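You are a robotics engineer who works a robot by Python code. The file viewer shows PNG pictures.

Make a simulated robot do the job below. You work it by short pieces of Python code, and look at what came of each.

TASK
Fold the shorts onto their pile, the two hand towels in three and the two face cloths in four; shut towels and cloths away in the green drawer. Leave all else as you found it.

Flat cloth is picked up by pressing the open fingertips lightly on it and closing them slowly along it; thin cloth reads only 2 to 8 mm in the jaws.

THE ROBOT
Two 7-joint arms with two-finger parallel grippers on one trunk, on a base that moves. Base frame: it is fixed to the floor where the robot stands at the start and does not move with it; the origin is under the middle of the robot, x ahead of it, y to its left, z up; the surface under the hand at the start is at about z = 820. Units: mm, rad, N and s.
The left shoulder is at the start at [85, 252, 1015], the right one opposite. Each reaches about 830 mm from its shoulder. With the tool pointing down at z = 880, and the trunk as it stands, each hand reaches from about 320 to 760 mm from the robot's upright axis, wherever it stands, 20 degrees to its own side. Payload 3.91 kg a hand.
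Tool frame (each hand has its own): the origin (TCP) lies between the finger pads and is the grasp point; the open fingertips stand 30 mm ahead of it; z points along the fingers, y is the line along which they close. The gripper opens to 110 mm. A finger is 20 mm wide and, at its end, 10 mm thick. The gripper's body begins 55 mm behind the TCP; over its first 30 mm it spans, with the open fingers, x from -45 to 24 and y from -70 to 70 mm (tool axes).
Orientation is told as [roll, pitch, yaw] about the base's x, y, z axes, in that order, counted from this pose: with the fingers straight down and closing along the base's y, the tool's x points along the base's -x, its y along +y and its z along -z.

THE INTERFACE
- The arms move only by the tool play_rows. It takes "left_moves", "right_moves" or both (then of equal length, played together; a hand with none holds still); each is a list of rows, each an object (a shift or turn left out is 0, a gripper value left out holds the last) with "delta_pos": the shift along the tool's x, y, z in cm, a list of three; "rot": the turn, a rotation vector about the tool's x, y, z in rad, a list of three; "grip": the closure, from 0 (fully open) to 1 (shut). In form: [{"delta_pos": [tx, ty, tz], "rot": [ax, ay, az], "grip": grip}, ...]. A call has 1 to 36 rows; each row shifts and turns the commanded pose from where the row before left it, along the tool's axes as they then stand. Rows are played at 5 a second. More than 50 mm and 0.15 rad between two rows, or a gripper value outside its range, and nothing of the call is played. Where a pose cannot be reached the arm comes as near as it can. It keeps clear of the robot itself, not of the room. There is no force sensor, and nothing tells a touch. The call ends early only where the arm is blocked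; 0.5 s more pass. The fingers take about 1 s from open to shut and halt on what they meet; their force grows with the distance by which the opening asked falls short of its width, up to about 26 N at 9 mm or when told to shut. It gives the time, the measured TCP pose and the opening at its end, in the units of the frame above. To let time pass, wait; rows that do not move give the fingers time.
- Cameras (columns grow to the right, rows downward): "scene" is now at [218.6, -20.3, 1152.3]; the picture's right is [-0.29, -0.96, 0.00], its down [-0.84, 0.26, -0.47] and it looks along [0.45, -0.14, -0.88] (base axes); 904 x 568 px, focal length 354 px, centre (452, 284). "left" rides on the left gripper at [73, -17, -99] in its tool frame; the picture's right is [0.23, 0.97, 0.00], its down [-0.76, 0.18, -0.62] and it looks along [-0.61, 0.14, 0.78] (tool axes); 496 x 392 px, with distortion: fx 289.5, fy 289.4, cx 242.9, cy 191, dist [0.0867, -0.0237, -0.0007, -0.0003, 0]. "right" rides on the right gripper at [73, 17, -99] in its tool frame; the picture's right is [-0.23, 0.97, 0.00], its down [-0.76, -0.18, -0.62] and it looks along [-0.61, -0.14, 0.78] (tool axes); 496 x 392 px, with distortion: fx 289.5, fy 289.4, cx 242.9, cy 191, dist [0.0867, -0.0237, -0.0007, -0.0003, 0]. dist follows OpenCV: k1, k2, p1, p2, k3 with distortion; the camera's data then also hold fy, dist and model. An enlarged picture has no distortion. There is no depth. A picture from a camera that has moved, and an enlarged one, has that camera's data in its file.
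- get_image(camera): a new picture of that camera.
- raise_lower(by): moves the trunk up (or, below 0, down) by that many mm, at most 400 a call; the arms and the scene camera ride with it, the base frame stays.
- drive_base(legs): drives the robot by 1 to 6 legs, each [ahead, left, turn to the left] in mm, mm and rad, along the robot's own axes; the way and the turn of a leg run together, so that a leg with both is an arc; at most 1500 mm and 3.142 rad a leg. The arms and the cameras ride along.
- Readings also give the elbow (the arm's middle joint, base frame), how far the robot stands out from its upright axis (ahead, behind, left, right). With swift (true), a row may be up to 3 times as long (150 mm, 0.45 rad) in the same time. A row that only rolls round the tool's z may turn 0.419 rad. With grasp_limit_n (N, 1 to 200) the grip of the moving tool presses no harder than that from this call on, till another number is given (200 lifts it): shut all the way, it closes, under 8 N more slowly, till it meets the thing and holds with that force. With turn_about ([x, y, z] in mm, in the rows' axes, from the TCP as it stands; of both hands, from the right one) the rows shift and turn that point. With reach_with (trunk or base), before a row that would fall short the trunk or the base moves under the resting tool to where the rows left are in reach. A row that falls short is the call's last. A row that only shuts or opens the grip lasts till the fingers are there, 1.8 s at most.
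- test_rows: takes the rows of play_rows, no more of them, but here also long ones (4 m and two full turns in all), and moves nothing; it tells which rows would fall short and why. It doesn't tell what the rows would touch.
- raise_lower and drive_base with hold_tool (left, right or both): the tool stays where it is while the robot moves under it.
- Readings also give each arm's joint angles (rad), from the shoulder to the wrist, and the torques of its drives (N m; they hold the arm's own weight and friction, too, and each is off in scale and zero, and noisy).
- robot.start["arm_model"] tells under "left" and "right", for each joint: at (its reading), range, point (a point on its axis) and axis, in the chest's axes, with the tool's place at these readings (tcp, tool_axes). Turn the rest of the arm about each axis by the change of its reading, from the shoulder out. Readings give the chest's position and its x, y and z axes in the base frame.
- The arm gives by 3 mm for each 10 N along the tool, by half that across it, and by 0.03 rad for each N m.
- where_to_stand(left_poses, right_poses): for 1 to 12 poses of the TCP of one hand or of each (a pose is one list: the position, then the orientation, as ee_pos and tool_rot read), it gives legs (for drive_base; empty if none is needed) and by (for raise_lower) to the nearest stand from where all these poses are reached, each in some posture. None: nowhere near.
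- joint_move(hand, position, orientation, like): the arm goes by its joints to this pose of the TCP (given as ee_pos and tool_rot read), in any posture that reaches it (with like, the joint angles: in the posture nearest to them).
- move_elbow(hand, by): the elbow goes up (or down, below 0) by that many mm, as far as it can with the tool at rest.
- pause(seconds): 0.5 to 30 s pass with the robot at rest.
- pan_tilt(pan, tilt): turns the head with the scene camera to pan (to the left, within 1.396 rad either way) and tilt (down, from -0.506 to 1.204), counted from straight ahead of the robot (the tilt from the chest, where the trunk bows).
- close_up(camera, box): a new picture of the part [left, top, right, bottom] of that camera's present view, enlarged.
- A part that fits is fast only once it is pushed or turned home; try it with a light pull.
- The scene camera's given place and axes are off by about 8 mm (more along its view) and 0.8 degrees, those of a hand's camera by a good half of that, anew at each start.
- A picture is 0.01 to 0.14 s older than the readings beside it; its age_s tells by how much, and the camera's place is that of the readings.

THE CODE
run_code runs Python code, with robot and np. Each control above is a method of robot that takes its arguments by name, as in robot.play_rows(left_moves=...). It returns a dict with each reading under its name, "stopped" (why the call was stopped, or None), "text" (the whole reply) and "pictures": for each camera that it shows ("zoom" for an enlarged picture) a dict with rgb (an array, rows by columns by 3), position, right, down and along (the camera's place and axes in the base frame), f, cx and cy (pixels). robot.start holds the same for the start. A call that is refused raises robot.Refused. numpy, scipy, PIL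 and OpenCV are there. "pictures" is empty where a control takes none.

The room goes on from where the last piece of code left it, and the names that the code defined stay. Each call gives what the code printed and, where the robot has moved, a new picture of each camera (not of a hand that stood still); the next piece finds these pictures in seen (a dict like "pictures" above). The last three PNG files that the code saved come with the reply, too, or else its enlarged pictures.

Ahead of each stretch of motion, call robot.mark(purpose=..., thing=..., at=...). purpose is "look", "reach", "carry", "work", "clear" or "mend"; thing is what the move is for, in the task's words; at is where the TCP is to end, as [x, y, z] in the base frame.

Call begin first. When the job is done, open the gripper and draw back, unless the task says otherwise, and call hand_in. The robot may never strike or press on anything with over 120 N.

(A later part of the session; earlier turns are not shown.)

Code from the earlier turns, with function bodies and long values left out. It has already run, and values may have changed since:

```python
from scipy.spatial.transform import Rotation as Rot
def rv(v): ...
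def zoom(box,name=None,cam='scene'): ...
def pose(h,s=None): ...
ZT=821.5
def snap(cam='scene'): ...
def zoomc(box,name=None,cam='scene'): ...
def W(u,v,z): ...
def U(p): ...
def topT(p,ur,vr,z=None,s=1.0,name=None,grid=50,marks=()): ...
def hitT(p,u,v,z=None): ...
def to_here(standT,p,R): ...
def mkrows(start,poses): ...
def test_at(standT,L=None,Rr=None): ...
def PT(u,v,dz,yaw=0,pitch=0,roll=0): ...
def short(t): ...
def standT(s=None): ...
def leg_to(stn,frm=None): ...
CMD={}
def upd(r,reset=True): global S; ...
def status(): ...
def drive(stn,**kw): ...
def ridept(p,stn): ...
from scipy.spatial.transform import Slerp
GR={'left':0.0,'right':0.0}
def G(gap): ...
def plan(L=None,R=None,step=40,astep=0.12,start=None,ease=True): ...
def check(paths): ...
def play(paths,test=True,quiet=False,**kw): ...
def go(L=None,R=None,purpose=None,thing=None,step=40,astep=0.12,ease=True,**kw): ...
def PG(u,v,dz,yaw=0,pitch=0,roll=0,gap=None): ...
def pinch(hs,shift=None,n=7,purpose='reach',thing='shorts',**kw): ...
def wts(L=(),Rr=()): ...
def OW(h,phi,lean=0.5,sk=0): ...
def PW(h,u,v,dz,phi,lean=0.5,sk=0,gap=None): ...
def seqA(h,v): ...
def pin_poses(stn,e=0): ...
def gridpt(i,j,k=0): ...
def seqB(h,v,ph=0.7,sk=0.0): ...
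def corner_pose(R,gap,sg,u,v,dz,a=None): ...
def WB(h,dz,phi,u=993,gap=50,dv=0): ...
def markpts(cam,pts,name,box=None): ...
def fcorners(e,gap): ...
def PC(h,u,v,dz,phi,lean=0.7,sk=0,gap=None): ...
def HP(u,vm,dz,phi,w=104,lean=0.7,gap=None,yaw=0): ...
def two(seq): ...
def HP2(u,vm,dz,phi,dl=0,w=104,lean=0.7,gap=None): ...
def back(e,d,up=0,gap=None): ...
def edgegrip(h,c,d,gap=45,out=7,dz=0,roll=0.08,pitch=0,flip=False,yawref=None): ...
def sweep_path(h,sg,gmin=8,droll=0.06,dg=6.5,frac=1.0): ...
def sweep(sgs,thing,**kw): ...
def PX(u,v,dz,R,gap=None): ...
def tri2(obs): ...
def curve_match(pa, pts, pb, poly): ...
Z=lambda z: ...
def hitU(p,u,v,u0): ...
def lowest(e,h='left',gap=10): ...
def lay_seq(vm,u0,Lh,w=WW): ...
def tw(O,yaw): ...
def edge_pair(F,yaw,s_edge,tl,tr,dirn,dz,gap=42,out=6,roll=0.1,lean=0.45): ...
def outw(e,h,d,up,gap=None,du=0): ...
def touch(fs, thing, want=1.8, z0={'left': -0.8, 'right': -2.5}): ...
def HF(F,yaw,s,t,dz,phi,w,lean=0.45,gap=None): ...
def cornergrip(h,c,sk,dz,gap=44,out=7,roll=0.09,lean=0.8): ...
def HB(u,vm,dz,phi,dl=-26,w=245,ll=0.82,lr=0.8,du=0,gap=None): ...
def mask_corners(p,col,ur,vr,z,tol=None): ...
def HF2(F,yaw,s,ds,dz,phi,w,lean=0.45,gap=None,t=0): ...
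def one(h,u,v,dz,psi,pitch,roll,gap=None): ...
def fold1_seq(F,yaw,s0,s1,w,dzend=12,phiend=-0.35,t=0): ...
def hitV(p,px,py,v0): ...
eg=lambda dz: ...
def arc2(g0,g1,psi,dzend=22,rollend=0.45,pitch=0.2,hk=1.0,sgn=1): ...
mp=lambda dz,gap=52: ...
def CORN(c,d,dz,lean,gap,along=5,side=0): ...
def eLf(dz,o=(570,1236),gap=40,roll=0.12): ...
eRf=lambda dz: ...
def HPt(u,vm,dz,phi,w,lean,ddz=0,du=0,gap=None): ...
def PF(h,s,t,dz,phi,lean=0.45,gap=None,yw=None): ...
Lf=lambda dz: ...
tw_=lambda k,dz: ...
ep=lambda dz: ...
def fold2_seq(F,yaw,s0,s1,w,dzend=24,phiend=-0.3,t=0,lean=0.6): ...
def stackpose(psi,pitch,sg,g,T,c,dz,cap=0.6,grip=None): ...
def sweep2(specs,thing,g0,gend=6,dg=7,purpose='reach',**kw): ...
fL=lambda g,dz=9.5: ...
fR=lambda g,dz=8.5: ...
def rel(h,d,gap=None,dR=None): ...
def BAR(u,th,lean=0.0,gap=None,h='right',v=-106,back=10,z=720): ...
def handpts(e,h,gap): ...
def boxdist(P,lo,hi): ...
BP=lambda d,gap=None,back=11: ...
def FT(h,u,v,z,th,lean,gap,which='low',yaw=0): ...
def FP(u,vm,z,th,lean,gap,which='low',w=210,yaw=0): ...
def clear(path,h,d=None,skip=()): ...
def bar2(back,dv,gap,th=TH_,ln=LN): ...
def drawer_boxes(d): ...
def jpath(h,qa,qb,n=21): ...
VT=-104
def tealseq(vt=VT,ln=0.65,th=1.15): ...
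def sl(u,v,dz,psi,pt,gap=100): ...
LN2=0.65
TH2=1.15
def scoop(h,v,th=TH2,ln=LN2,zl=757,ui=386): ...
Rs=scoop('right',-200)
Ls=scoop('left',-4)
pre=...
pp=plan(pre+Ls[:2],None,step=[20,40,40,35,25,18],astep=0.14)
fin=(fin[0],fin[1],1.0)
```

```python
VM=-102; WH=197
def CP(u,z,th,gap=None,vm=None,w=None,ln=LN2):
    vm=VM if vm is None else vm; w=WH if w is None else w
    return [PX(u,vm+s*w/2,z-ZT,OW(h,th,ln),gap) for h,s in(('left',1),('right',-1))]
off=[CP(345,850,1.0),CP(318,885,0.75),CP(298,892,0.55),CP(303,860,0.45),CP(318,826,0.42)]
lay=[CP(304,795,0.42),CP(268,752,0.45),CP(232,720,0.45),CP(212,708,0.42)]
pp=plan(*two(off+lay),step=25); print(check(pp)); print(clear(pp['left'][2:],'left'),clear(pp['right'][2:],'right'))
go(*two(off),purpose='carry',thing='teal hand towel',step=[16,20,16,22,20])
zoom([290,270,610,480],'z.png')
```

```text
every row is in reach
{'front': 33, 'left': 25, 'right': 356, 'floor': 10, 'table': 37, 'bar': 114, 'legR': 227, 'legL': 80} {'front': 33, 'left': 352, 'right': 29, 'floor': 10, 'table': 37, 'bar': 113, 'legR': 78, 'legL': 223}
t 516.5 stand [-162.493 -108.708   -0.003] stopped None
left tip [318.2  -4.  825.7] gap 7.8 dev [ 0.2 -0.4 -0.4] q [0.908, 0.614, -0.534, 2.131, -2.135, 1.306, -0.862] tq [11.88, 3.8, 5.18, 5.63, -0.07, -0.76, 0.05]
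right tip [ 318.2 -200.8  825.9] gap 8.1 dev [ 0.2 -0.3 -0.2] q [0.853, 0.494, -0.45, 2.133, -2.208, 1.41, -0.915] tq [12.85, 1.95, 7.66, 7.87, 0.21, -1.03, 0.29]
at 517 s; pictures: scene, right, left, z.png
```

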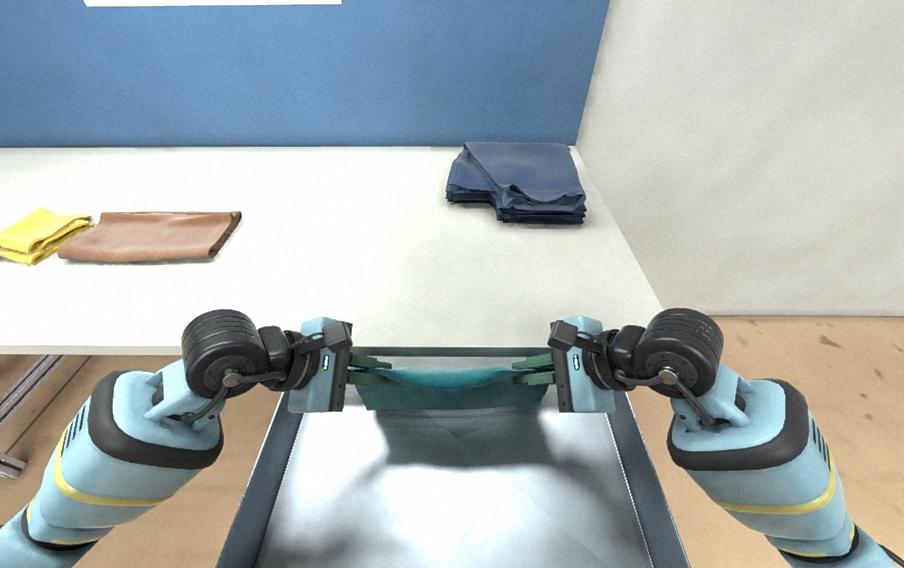

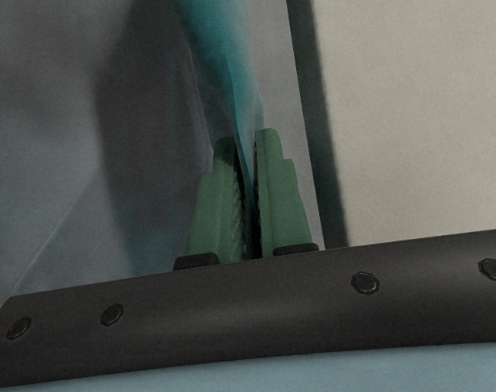

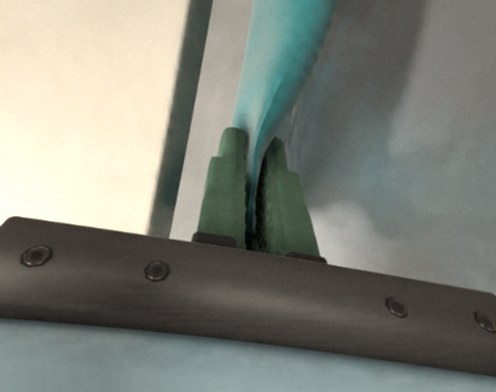

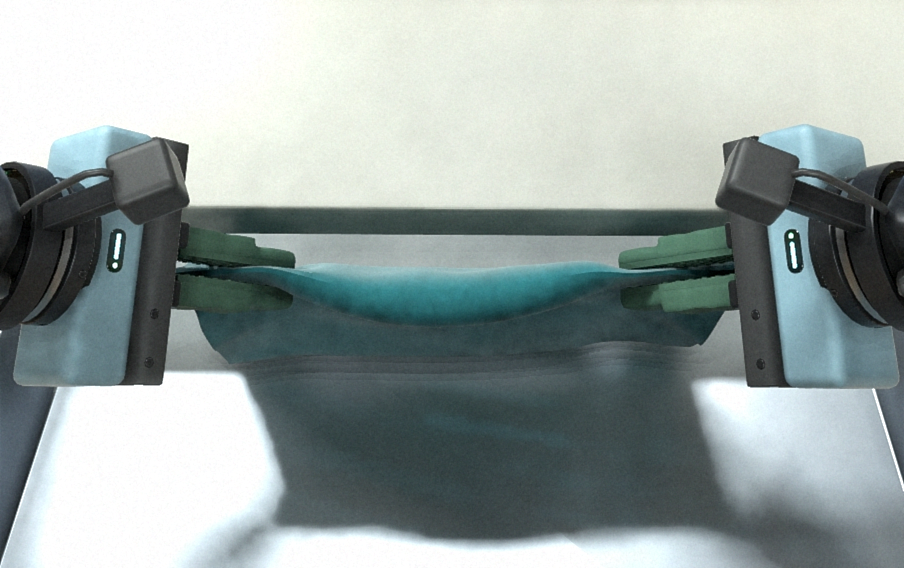

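```python
lay=[CP(304,797,0.42),CP(268,756,0.45),CP(230,726,0.45),CP(208,714,0.42)]
go(*two(lay),purpose='carry',thing='teal hand towel',step=[18,22,20,11])
zoom([270,340,640,568],'z.png')
```

```text
t 521.0 stand [-162.493 -108.708   -0.003] stopped None
left tip [207.5  -3.9 713.9] gap 7.8 dev [-0.4 -0.3 -0.1] q [0.466, 0.712, -0.592, 2.25, -2.393, 1.002, -0.913] tq [5.18, 5.52, 3.88, 7.08, -0.01, -0.69, -0.07]
right tip [ 207.7 -200.8  714.1] gap 8.1 dev [-0.2 -0.3  0.1] q [0.398, 0.581, -0.497, 2.25, -2.428, 1.105, -1.005] tq [5.95, 3.42, 5.75, 9.01, 0.49, -0.8, 0.17]
at 521 s; pictures: scene, right, left, z.png
```

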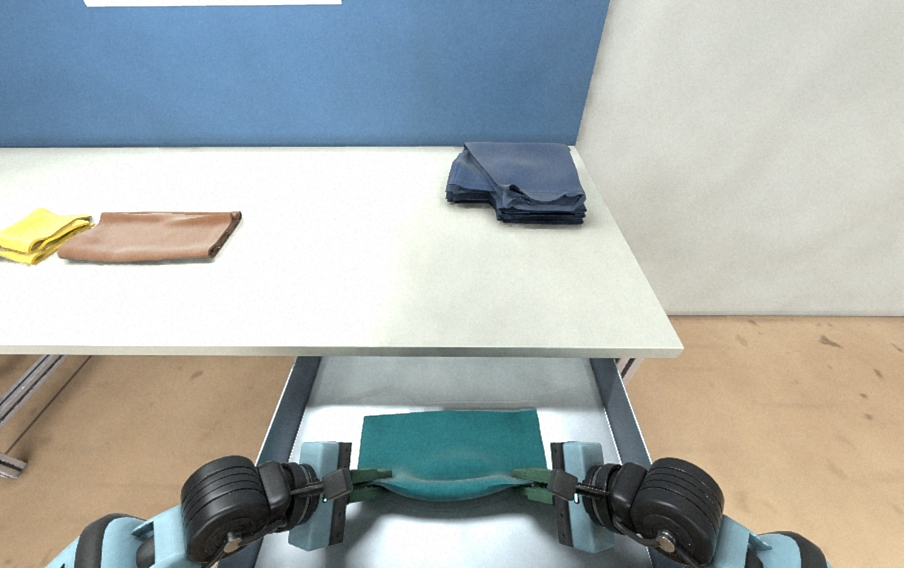

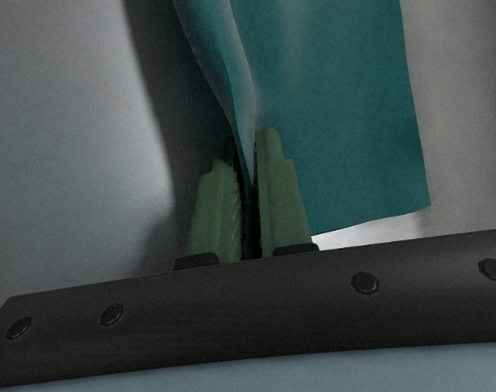

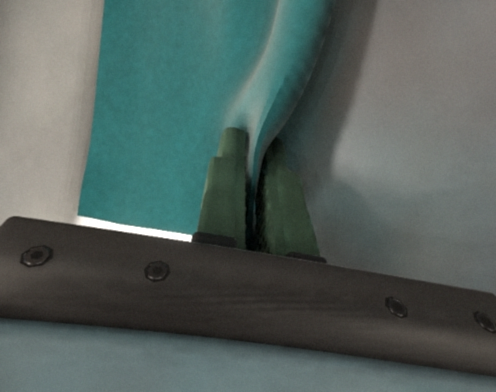

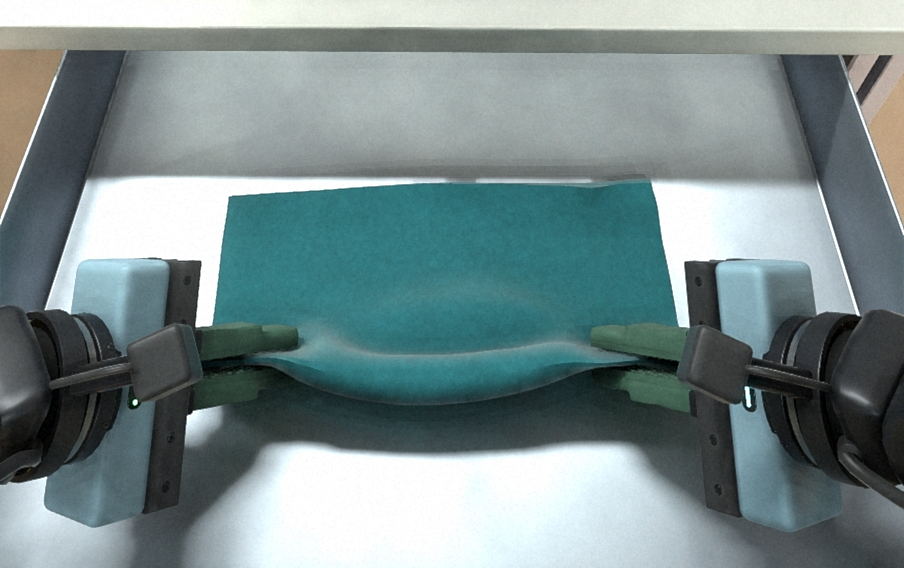

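```python
status()
zs=zoomc([270,340,640,568],None); pl_=snap('left'); pr_=snap('right')
print('far left corner',tri2([(zs,229,197),(pl_,79,215)]))
print('far right corner',tri2([(zs,651,181),(pr_,429,205)]))
p=snap('scene')
for z in(700,690,680,670,660): print(z,'floor edges',hitT(zs,127,52,z).round(1),hitT(zs,780,56,z).round(1))
for z in(790,780,770): print(z,'wall tops',hitT(zs,64,52,z).round(1),hitT(zs,840,56,z).round(1))
```

```text
t 521.0 stand [-162.493 -108.708   -0.003] stopped None
left tip [207.5  -3.9 713.9] gap 7.8 dev [-0.4 -0.3 -0.1] q [0.466, 0.712, -0.592, 2.25, -2.393, 1.002, -0.913] tq [5.18, 5.52, 3.88, 7.08, -0.01, -0.69, -0.07]
right tip [ 207.7 -200.8  714.1] gap 8.1 dev [-0.2 -0.3  0.1] q [0.398, 0.581, -0.497, 2.25, -2.428, 1.105, -1.005] tq [5.95, 3.42, 5.75, 9.01, 0.49, -0.8, 0.17]
far left corner (array([305.2,  47.9, 709. ]), [array([-1.1, -0.1]), array([ 0.7, -1. ])])
far right corner (array([ 325.5, -250.3,  696.3]), [array([ 2.1, -0.1]), array([-1.1, -2.3])])
700 floor edges [428.3 154.6 700. ] [ 427.9 -365.7  700. ]
690 floor edges [434.9 159.1 690. ] [ 434.5 -370.1  690. ]
680 floor edges [441.5 163.7 680. ] [ 441.1 -374.4  680. ]
670 floor edges [448.1 168.2 670. ] [ 447.7 -378.7  670. ]
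660 floor edges [454.7 172.7 660. ] [ 454.3 -383.   660. ]
790 wall tops [368.5 156.9 790. ] [ 368.7 -366.8  790. ]
780 wall tops [375.1 162.3 780. ] [ 375.3 -372.   780. ]
770 wall tops [381.7 167.7 770. ] [ 382.  -377.1  770. ]
at 521 s; pictures: 1089_zoom.png
```

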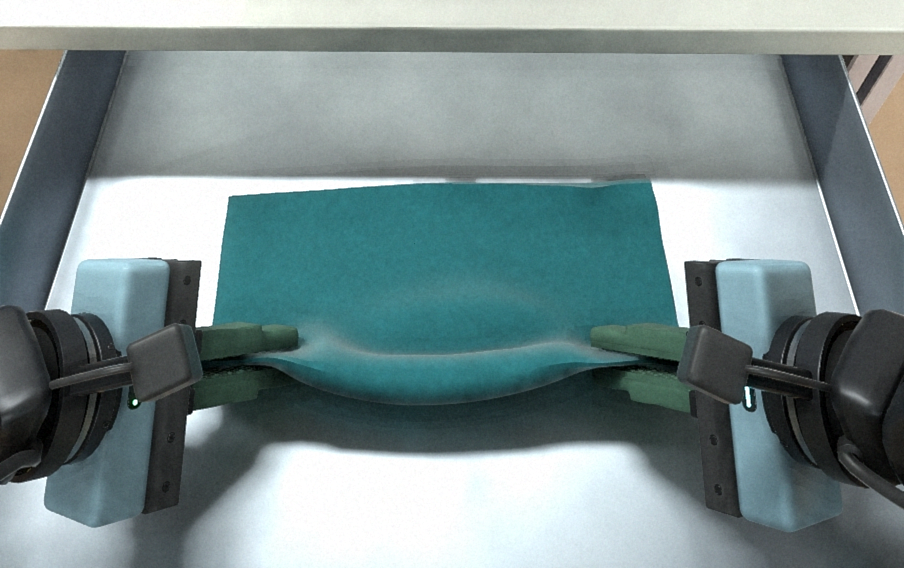

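```python
ZF=687
rel_=[CP(197,714,0.28,32),CP(177,721,0.2,44),CP(168,758,0.2,50,w=215)]
L=[e[0] for e in rel_]+[PX(205,15,5,rv([0,0,-0.5])@OW('left',0.25,0.45),75)]
R=[e[1] for e in rel_]+[PX(235,-265,30,OW('right',0.3,0.6),50)]
pp=plan(L,R,step=[7,11,22,35]); print(check(pp)); print(clear(pp['left'],'left'),clear(pp['right'],'right'))
robot.mark(purpose='clear',thing='teal hand towel',at=L[-1][0].tolist()); play(pp)
zoom([270,340,640,568],'z.png')
p=snap('scene'); topT(p,(110,420),(-380,170),z=ZF+14,s=1.6,name='t.png')
```

```text
every row is in reach
{'front': 24, 'left': 28, 'right': 355, 'floor': 14, 'table': 110, 'bar': 108, 'legR': 200, 'legL': 80} {'front': 24, 'left': 351, 'right': 32, 'floor': 14, 'table': 104, 'bar': 107, 'legR': 79, 'legL': 196}
t 523.6 stand [-162.493 -108.708   -0.003] stopped None
left tip [205.2  15.1 826.1] gap 75.0 dev [ 0.3  0.2 -0.4] q [0.988, 0.733, -0.635, 2.3, -1.874, 1.597, -1.007] tq [10.36, 4.16, 5.78, 4.64, -0.03, -0.67, 0.02]
right tip [ 234.9 -266.1  851.5] gap 50.1 dev [ 0.  -1.2 -0.1] q [0.714, 0.719, -0.269, 2.396, -1.986, 1.529, -0.764] tq [8.72, 4.24, 7.82, 6.04, 0.2, -1.08, 0.21]
at 524 s; pictures: scene, right, left, z.png, t.png
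```

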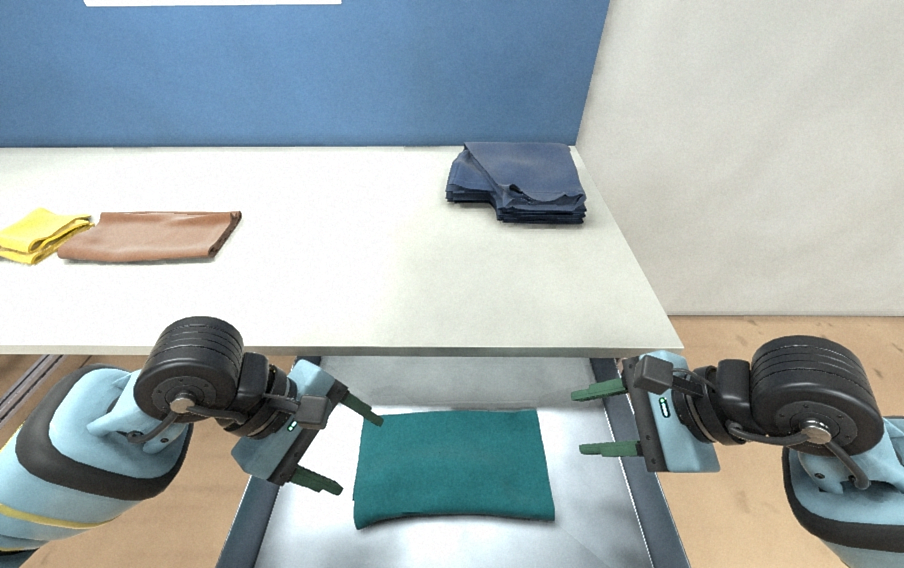

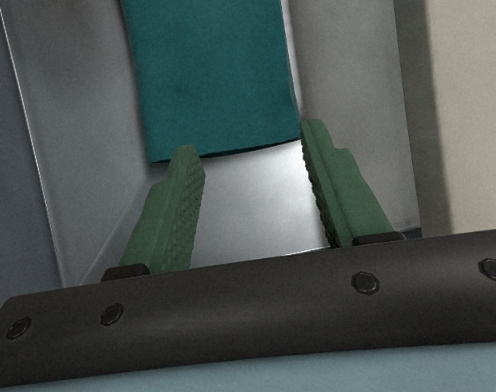

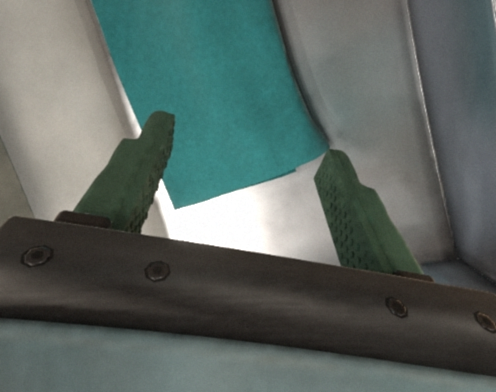

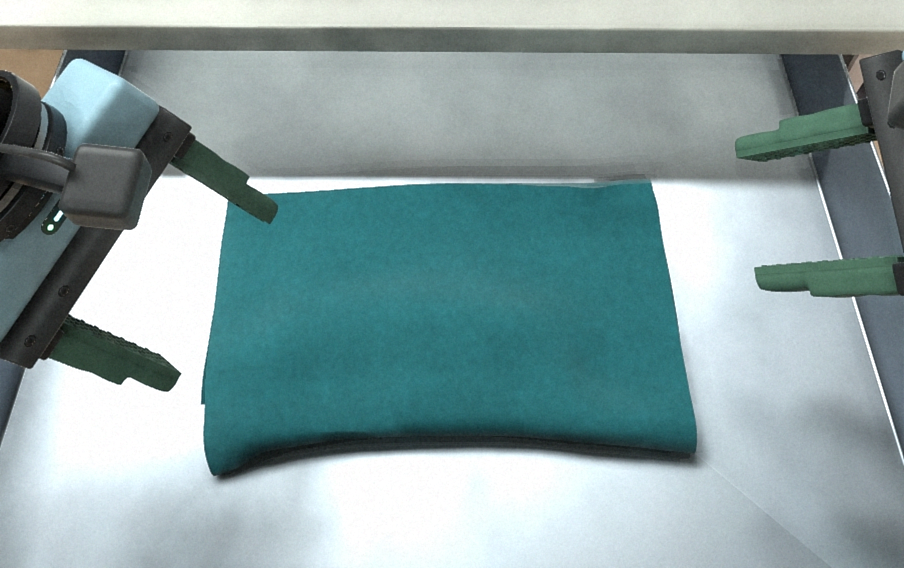

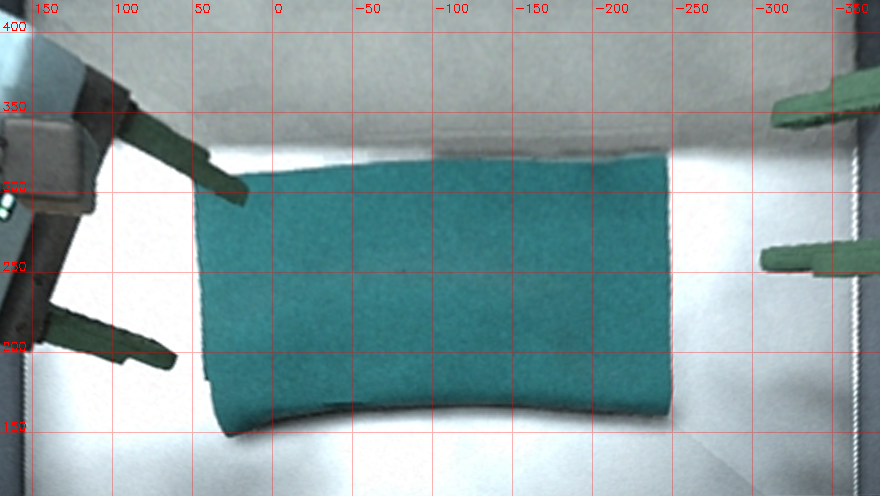

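```python
sd=lambda u,v,z,psi,pt,gap=100:sl(u,v,z-ZT,psi,pt,gap)
L=[PX(222,-70,-50,rv([0,0,-1.2])@OW('left',0.1,0.0)@rv([0,0,0]),95),sd(220,-103,735,0.03,0.3),sd(220,-103,712,0.03,0.3),sd(220,-103,699,0.03,0.3)]
S2=[sd(265,-40,697,0.015,0.45),sd(345,-2,697,0,0.65)]
pp=plan(L+S2,None); print(check(pp)); print(clear(pp['left'],'left'))
go(L,None,purpose='reach',thing='teal hand towel',step=[35,25,14,5],astep=0.14)
```

```text
every row is in reach
{'front': 41, 'left': 91, 'right': 193, 'floor': 10, 'table': 31, 'bar': 111, 'legR': 97, 'legL': 96}
t 526.7 stand [-162.493 -108.708   -0.003] stopped None
left tip [ 229.6 -103.1  703.1] gap 99.6 dev [ 0.1 -0.3  1.2] q [1.492, 0.265, -1.639, 1.951, -2.471, 1.627, -1.424] tq [11.85, -1.92, 6.56, 3.64, -0.2, -0.16, -0.04]
right tip [ 234.9 -265.2  851.3] gap 50.1 dev [-0.  -0.3 -0.3] q [0.717, 0.717, -0.271, 2.398, -1.988, 1.529, -0.761] tq [8.96, 5.28, 7.37, 5.6, 0.24, -1.01, 0.05]
at 527 s; pictures: scene, left
```

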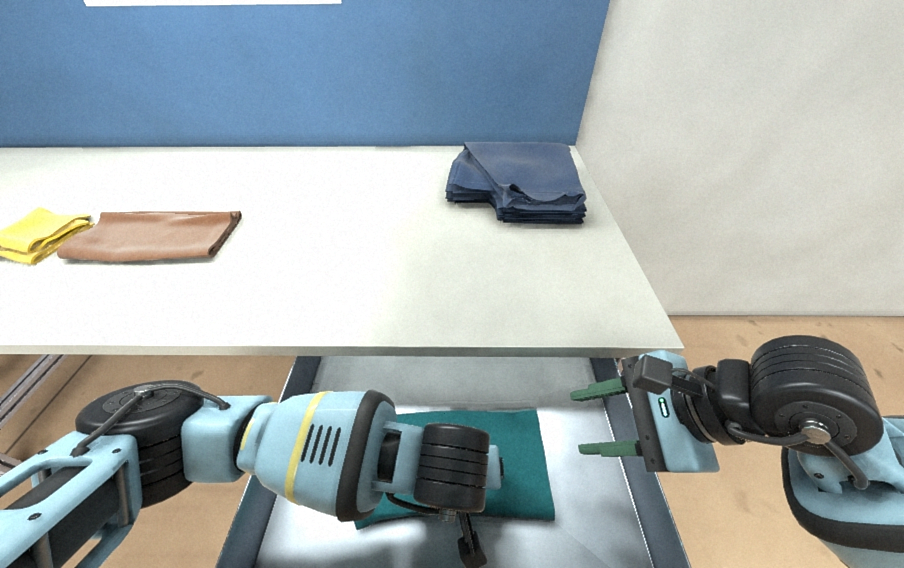

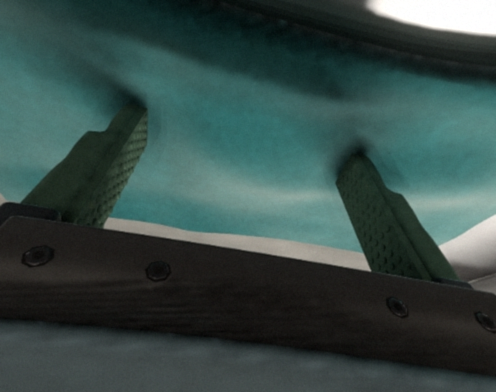

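```python
ZF=690
S2=[sd(265,-45,698.5,0.015,0.45),sd(345,-3,698.5,0,0.65)]
go(S2,None,purpose='carry',thing='teal hand towel',step=20)
zoom([270,340,640,568],'z.png')
```

```text
t 528.8 stand [-162.493 -108.708   -0.003] stopped None
left tip [351.6  -3.9 705.4] gap 99.6 dev [-1.4 -1.   0.9] q [1.569, 0.536, -1.721, 1.929, -2.801, 1.356, -1.517] tq [13.36, 2.35, 6.27, 2.05, -0.44, -0.11, -0.06]
right tip [ 234.8 -265.2  851.3] gap 50.1 dev [-0.1 -0.4 -0.3] q [0.717, 0.717, -0.271, 2.398, -1.988, 1.529, -0.761] tq [9.79, 4.84, 7.58, 5.68, 0.26, -0.98, 0.21]
at 529 s; pictures: scene, left, z.png
```

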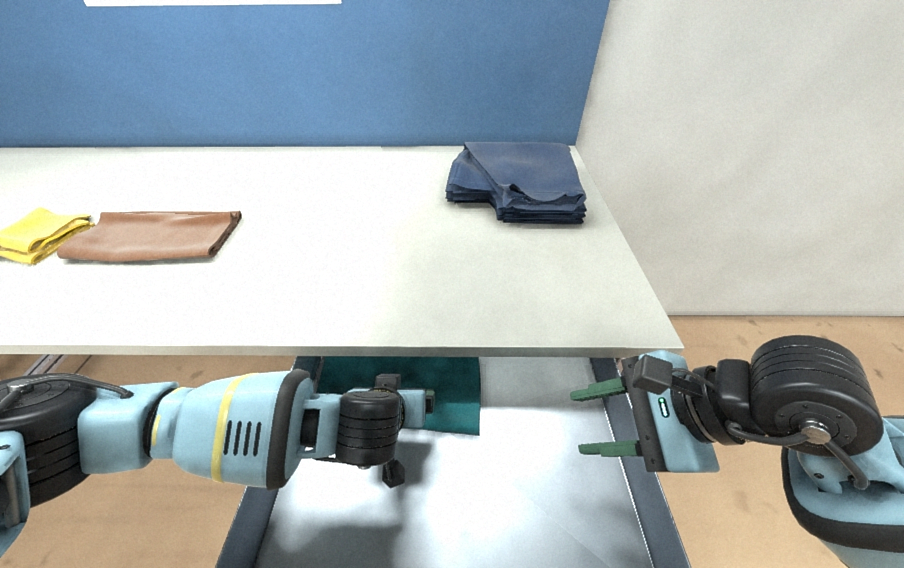

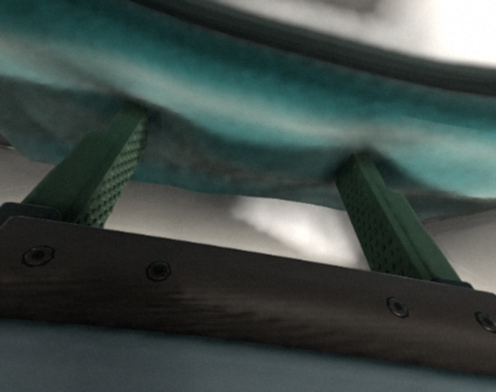

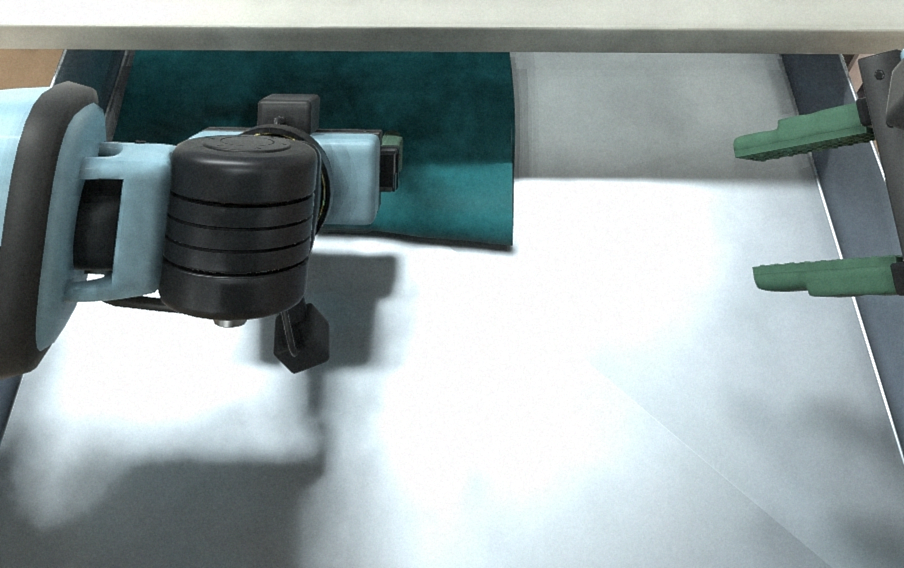

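```python
status()
```

```text
t 528.8 stand [-162.493 -108.708   -0.003] stopped None
left tip [351.6  -3.9 705.4] gap 99.6 dev [-1.4 -1.   0.9] q [1.569, 0.536, -1.721, 1.929, -2.801, 1.356, -1.517] tq [13.36, 2.35, 6.27, 2.05, -0.44, -0.11, -0.06]
right tip [ 234.8 -265.2  851.3] gap 50.1 dev [-0.1 -0.4 -0.3] q [0.717, 0.717, -0.271, 2.398, -1.988, 1.529, -0.761] tq [9.79, 4.84, 7.58, 5.68, 0.26, -0.98, 0.21]
at 529 s; pictures: none, as the robot has not moved
```

```python
from PIL import Image
p=snap('scene'); Image.fromarray(p['rgb']).save('a.png')
q=snap('left'); Image.fromarray(q['rgb']).save('b.png')
```

```text
at 529 s; pictures: a.png, b.png
```

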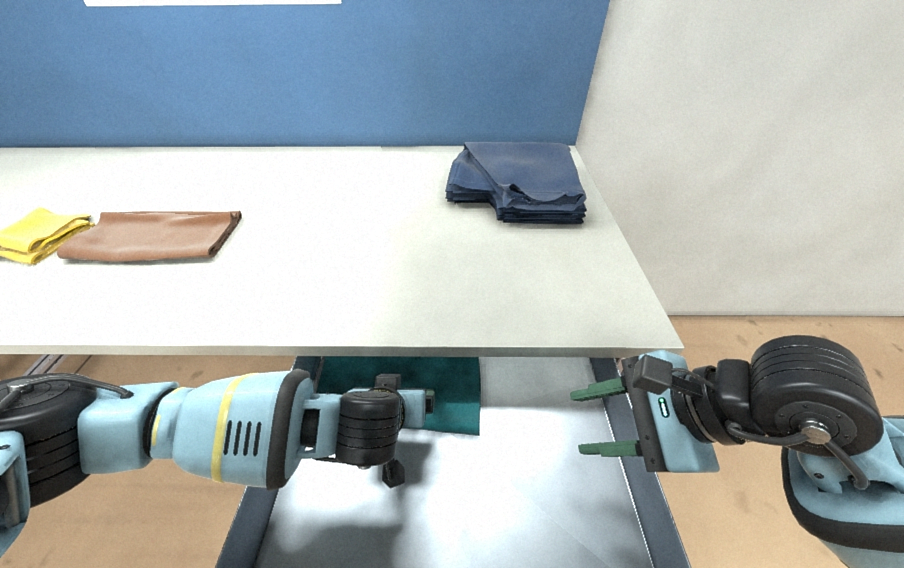

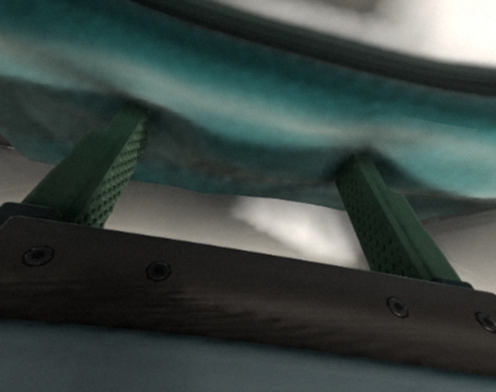

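```python
Lp=[sd(336,-3,716,0,0.65),sd(318,-3,775,0,0.65),sd(325,-3,850,0,0.65),sd(385,-3,895,0,0.65)]
pp=plan(Lp,None,step=[15,35,40,40]); print(clear(pp['left'],'left')); print(check(pp))
for u0 in(-160,-130,-110):
    print(u0,test_at((u0,536,0),[sd(385,640,895,0,0.65),sl(640,536,40,0,0.7),sl(648,536,8.5,0,0.7),sl(500,536,8.5,0,0.5),sl(389,536,8.5,0,0.15)]))
print(robot.start.keys())
print(last['text'] if 'last' in globals() else '')
```

```text
{'front': 103, 'left': 92, 'right': 294, 'floor': 13, 'table': 34, 'bar': 175, 'legR': 202, 'legL': 141}
every row is in reach
-160 left hand would fall short: row 2, 3 (row 2: the arm is stretched; short by 12.0 mm and 0.0 rad; another posture of the arm reaches the last pose; with reach_with the robot looks for a place from which the rows are in reach)
-130 every row is in reach
-110 every row is in reach
dict_keys(['stopped', 'text', 'time', 'left_ee_pos', 'left_tool_rot', 'left_finger_gap', 'left_joint angles', 'left_joint torques', 'left_elbow', 'right_ee_pos', 'right_tool_rot', 'right_finger_gap', 'right_joint angles', 'right_joint torques', 'right_elbow', 'trunk travel left (down, up)', 'robot x, y, heading', 'stands out', 'chest position', 'chest axes', 'head pan, tilt', 'pictures', 'arm_model'])
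at 529 s; pictures: scene
```

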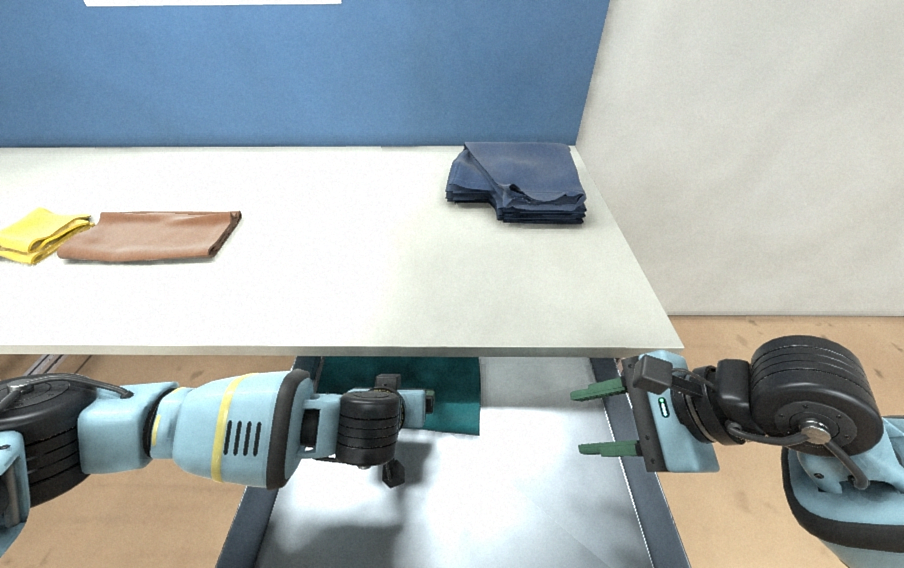

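```python
r=go(Lp,None,purpose='clear',thing='teal hand towel',step=[15,35,40,40])
print(r['stands out'], r['trunk travel left (down, up)'])
p=snap('scene'); 
topT(p,(100,500),(-400,200),z=700,s=1.5,name='t.png')
print(mask_corners(p,'teal',(200,420),(-300,200),700))
```

```text
t 531.6 stand [-162.493 -108.708   -0.003] stopped None
left tip [393.1  -2.4 899.7] gap 99.9 dev [ 0.2  0.7 -1.3] q [1.876, 0.571, -1.457, 2.051, -2.365, 1.569, -1.705] tq [16.15, 0.61, 8.62, 1.75, -0.69, -0.04, -0.06]
right tip [ 235.  -265.1  851.3] gap 50.1 dev [ 0.1 -0.2 -0.3] q [0.717, 0.717, -0.271, 2.398, -1.988, 1.531, -0.761] tq [9.42, 5.3, 7.94, 5.77, 0.23, -1.0, 0.2]
[560.0, 300.0, 470.0, 540.0] [-375.0, 139.0]
{'NL': array([273.5, 131. ]), 'NR': array([ 279.5, -146. ]), 'FL': array([420. , 149.5]), 'FR': array([ 420. , -150.5])}
at 532 s; pictures: scene, left, t.png
```

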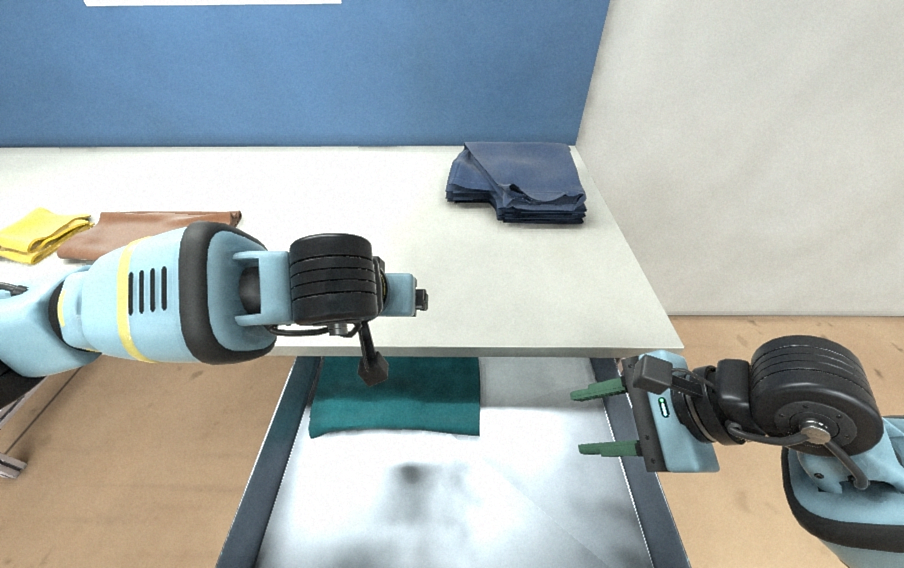

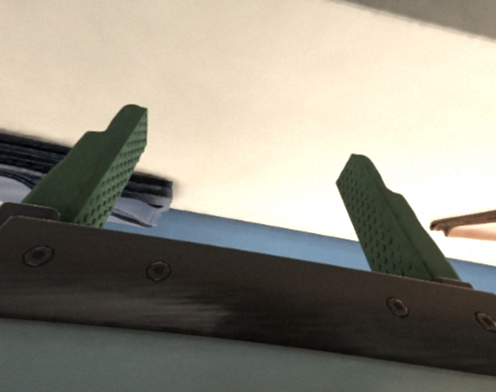

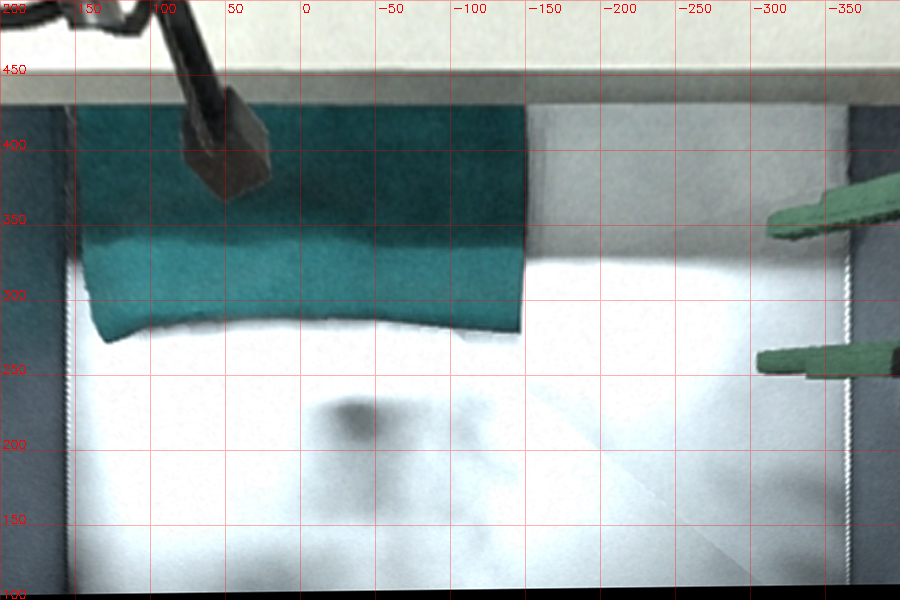

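```python
print(U(r['right_elbow']),U(r['left_elbow']))
stn=(-135,536,0)
robot.mark(purpose='reach',thing='brown hand towel',at=[float(a) for a in ridept(CMD['left'][0],stn)])
drive(stn)
p=snap('scene'); 
topT(p,(350,800),(300,950),z=ZT+8,s=1.5,name='t.png')
print(mask_corners(p,'brown',(500,800),(330,720),ZT+8))
```

```text
[  -9.676 -572.526  866.   ] [ 197.925  299.851 1054.   ]
t 537.9 stand [-135.955  545.766   -0.001] stopped None
left tip [417.  647.7 899.8] gap 99.9 dev [0. 0. 0.] q [1.876, 0.569, -1.457, 2.051, -2.363, 1.571, -1.705] tq [16.47, 0.63, 8.1, 1.29, -0.68, -0.23, -0.08]
right tip [260.1 384.5 851.3] gap 50.1 dev [0. 0. 0.] q [0.717, 0.717, -0.271, 2.398, -1.988, 1.529, -0.761] tq [9.26, 4.79, 7.48, 5.32, 0.24, -0.99, 0.22]
{'NL': array([576. , 680.5]), 'NR': array([580.5, 388. ]), 'FL': array([738.5, 692. ]), 'FR': array([743.5, 391.5])}
at 538 s; pictures: scene, right, left, t.png
```

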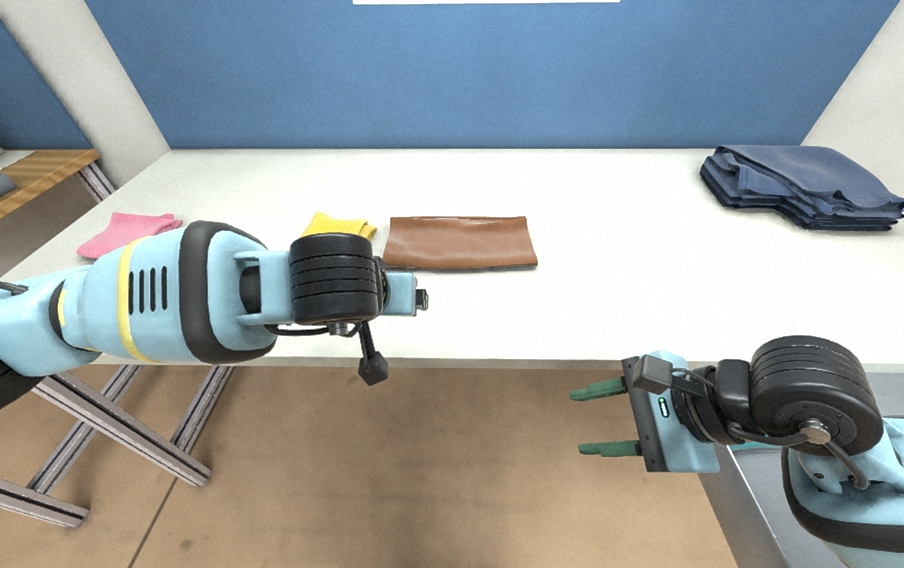

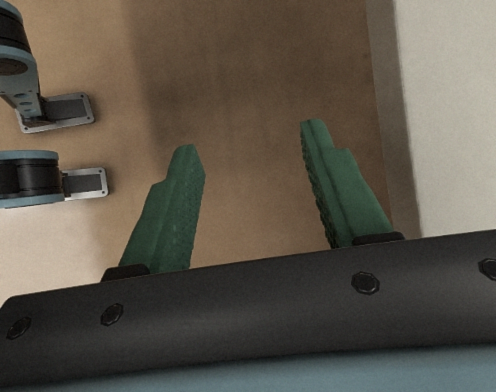

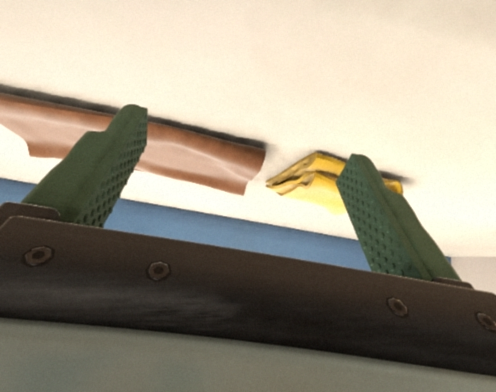

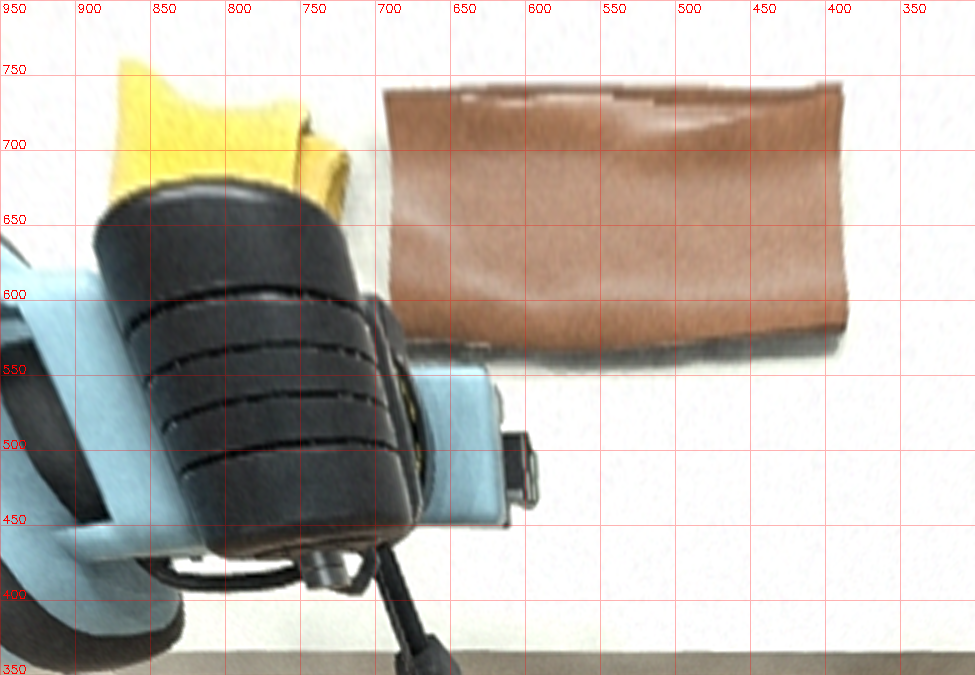

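```python
z=zoomc((370,180,560,300),'z.png')
vm=539
LA=[sl(560,vm+30,60,0,0.68),sl(645,vm,32,0,0.68),sl(653,vm,14,0,0.68),sl(653,vm,8.6,0,0.68)]
pp=plan(LA,None,step=[45,35,14,5]); print(check(pp))
LS=[sl(620,vm,8.6,0,0.64),sl(500,vm,8.6,0,0.42),sl(389,vm,8.6,0,0.15)]
RP=[FT('right',262,vm-98-10,790,TH2,LN2,88)]
print(check(plan(LA+LS,RP)))
print(clear(plan(None,RP)['right'],'right'))
```

```text
left hand would fall short: row 8 (row 8: the arm is stretched; short by 14.0 mm and 0.0 rad; the last pose is in reach with the trunk moved by -50.0 mm; with reach_with the robot looks for a place from which the rows are in reach)
left hand would fall short: row 11 (row 11: the arm is stretched; short by 17.0 mm and 0.0 rad; another posture of the arm reaches the last pose; with reach_with the robot looks for a place from which the rows are in reach)
{'front': 111, 'left': 120, 'right': 611, 'floor': 184, 'table': 73, 'bar': 307, 'legR': 458, 'legL': 295}
at 538 s; pictures: scene, z.png
```

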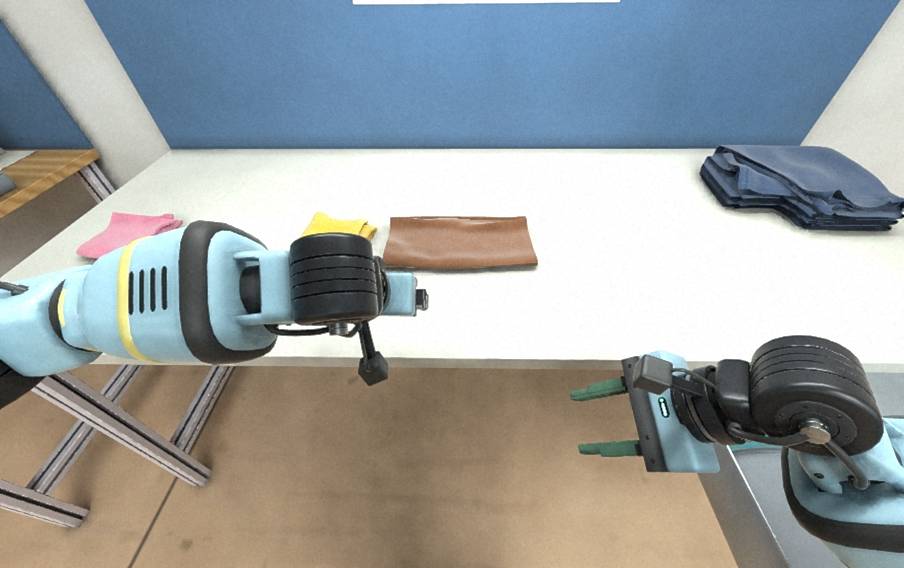

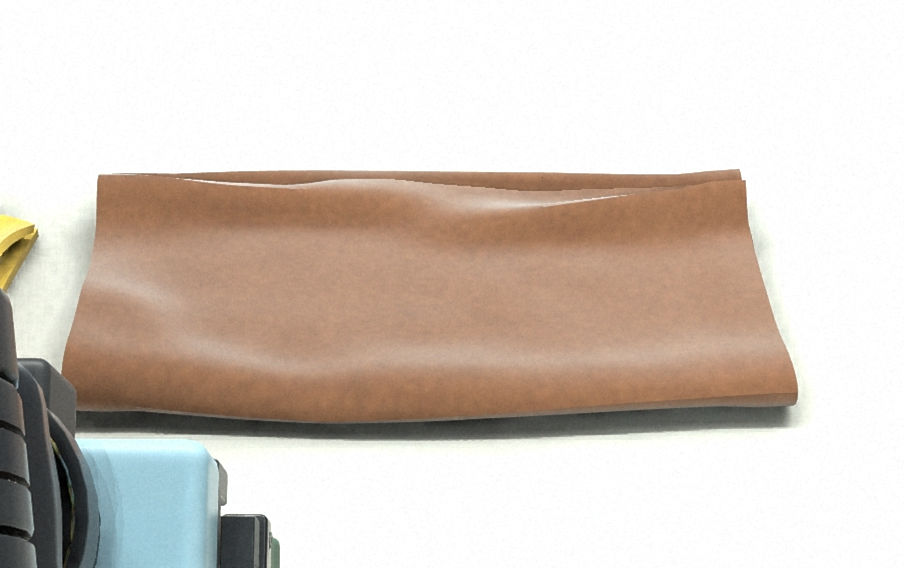

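```python
for ps,pt,uu in((0,0.72,650),(0,0.75,650),(-0.15,0.7,652),(-0.15,0.73,652),(-0.25,0.7,652)):
    LA=[sl(560,vm+30,60,ps,pt),sl(uu-12,vm,32,ps,pt),sl(uu,vm,14,ps,pt),sl(uu,vm,8.6,ps,pt)]
    pp=plan(LA,None,step=[45,35,14,5]); print(ps,pt,uu,check(pp)[:110], round(handpts(LA[-1],'left',100)[-44:-36,2].min()-ZT))
```

```text
0 0.72 650 every row is in reach 38
0 0.75 650 every row is in reach 34
-0.15 0.7 652 every row is in reach 41
-0.15 0.73 652 every row is in reach 37
-0.25 0.7 652 every row is in reach 41
at 538 s; pictures: scene
```

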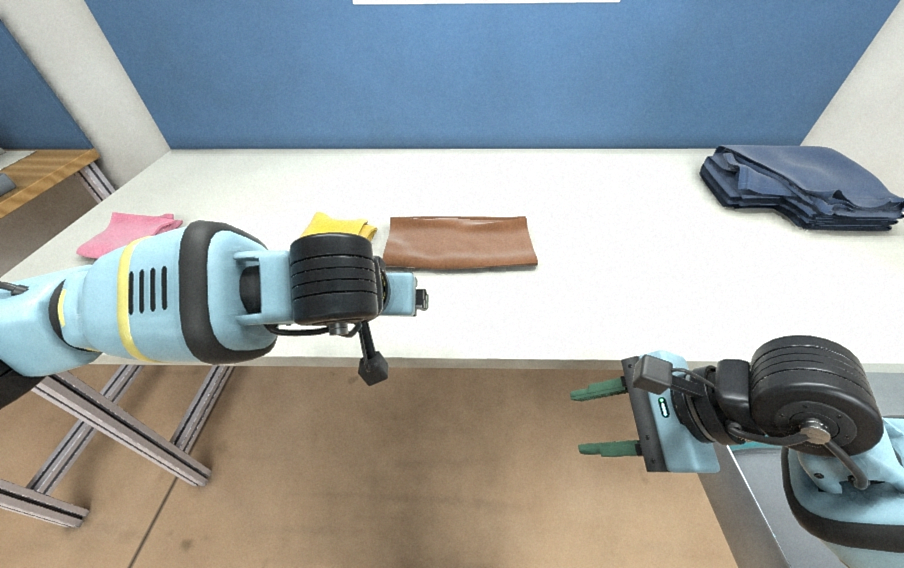

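```python
ps,pt,uu=0,0.73,651
LA=[sl(560,vm+30,62,ps,pt),sl(uu-12,vm,34,ps,pt),sl(uu,vm,15,ps,pt),sl(uu,vm,8.6,ps,pt)]
r=go(LA,None,purpose='reach',thing='brown hand towel',step=[45,35,14,5])
print([np.round(U(c),1) for c in fcorners(pose('left'),100)])
```

```text
t 540.3 stand [-136.049  545.872   -0.001] stopped None
left tip [658.  539.2 841.4] gap 99.9 dev [-0.4  0.3  4.7] q [1.883, -0.307, -1.431, 0.216, -2.267, 0.831, -2.409] tq [20.47, -1.09, 1.85, 2.73, -0.4, -0.73, -0.08]
right tip [259.9 384.3 851.3] gap 50.1 dev [-0.2 -0.2  0. ] q [0.717, 0.717, -0.271, 2.398, -1.988, 1.531, -0.761] tq [9.19, 4.7, 7.95, 5.92, 0.29, -1.02, 0.18]
[array([665.5, 489.3, 848.2]), array([650.5, 489.2, 834.9]), array([665.4, 589.3, 847.9]), array([650.5, 589.2, 834.6])]
at 540 s; pictures: scene, left
```

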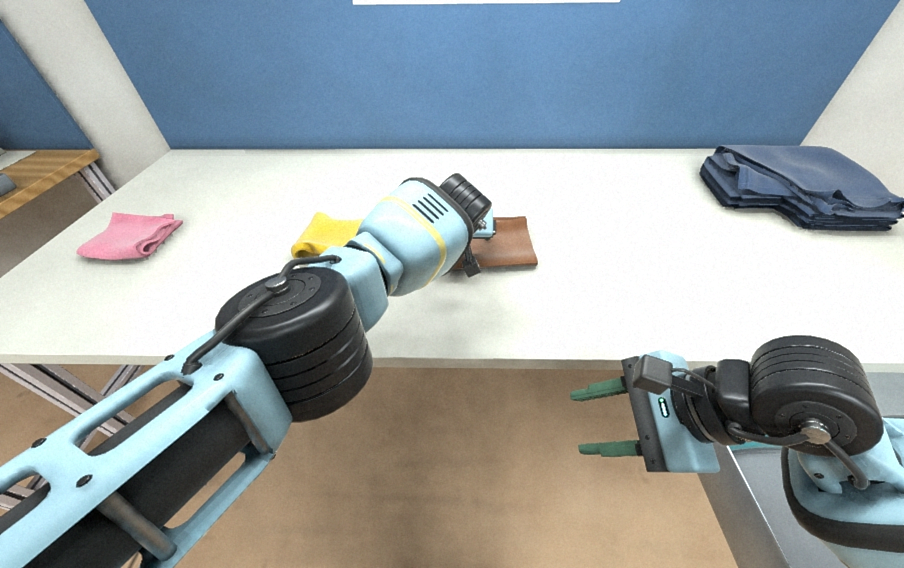

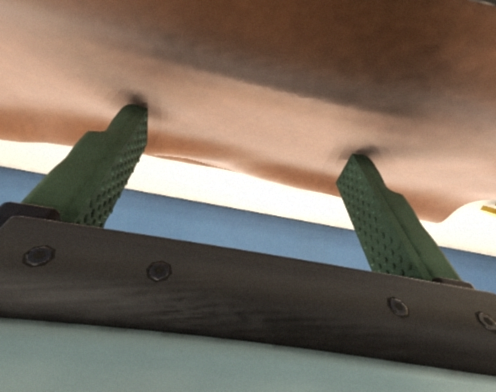

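```python
LS=[sl(640,vm,10.0,0,0.71),sl(580,vm,9.6,0,0.58),sl(490,vm,8.9,0,0.4),sl(420,vm,8.6,0,0.22)]
p0=CMD['right']
RPf=FT('right',262,vm-98-10,790,TH2,LN2,88)
def interp(a,b,t):
    ga=a[2] if len(a)>2 and a[2] is not None else None
    return (a[0]*(1-t)+b[0]*t,Slerp([0,1],Rot.from_matrix([a[1],b[1]]))(t).as_matrix(),b[2] if ga is None else ga*(1-t)+b[2]*t)
a0=(p0[0],p0[1],GR['right'])
RP=[interp(a0,RPf,t) for t in(0.05,0.3,0.7,1.0)]
pp=plan(LS,RP,step=[8,18,22,18]); print(clear(pp['right'],'right'),check(pp))
r=go(LS,RP,purpose='carry',thing='brown hand towel',step=[8,18,22,18])
p=snap('scene'); topT(p,(250,650),(300,800),z=ZT+8,s=1.8,name='t.png')
```

```text
{'front': 111, 'left': 120, 'right': 611, 'floor': 184, 'table': 73, 'bar': 307, 'legR': 458, 'legL': 295} every row is in reach
t 543.7 stand [-136.049  545.872   -0.001] stopped None
left tip [429.1 538.9 836.6] gap 99.9 dev [-0.8 -0.1  4.3] q [1.812, 0.164, -1.391, 1.445, -2.059, 1.593, -1.915] tq [17.88, -0.99, 8.42, 2.05, -0.33, -0.21, -0.08]
right tip [279.  430.6 829.6] gap 87.9 dev [-0.9 -0.5 -0.6] q [0.213, 0.569, -0.344, 2.426, -2.693, 0.649, -1.332] tq [4.51, 2.6, 4.78, 9.77, 0.06, -1.37, 0.26]
at 544 s; pictures: scene, right, left, t.png
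```

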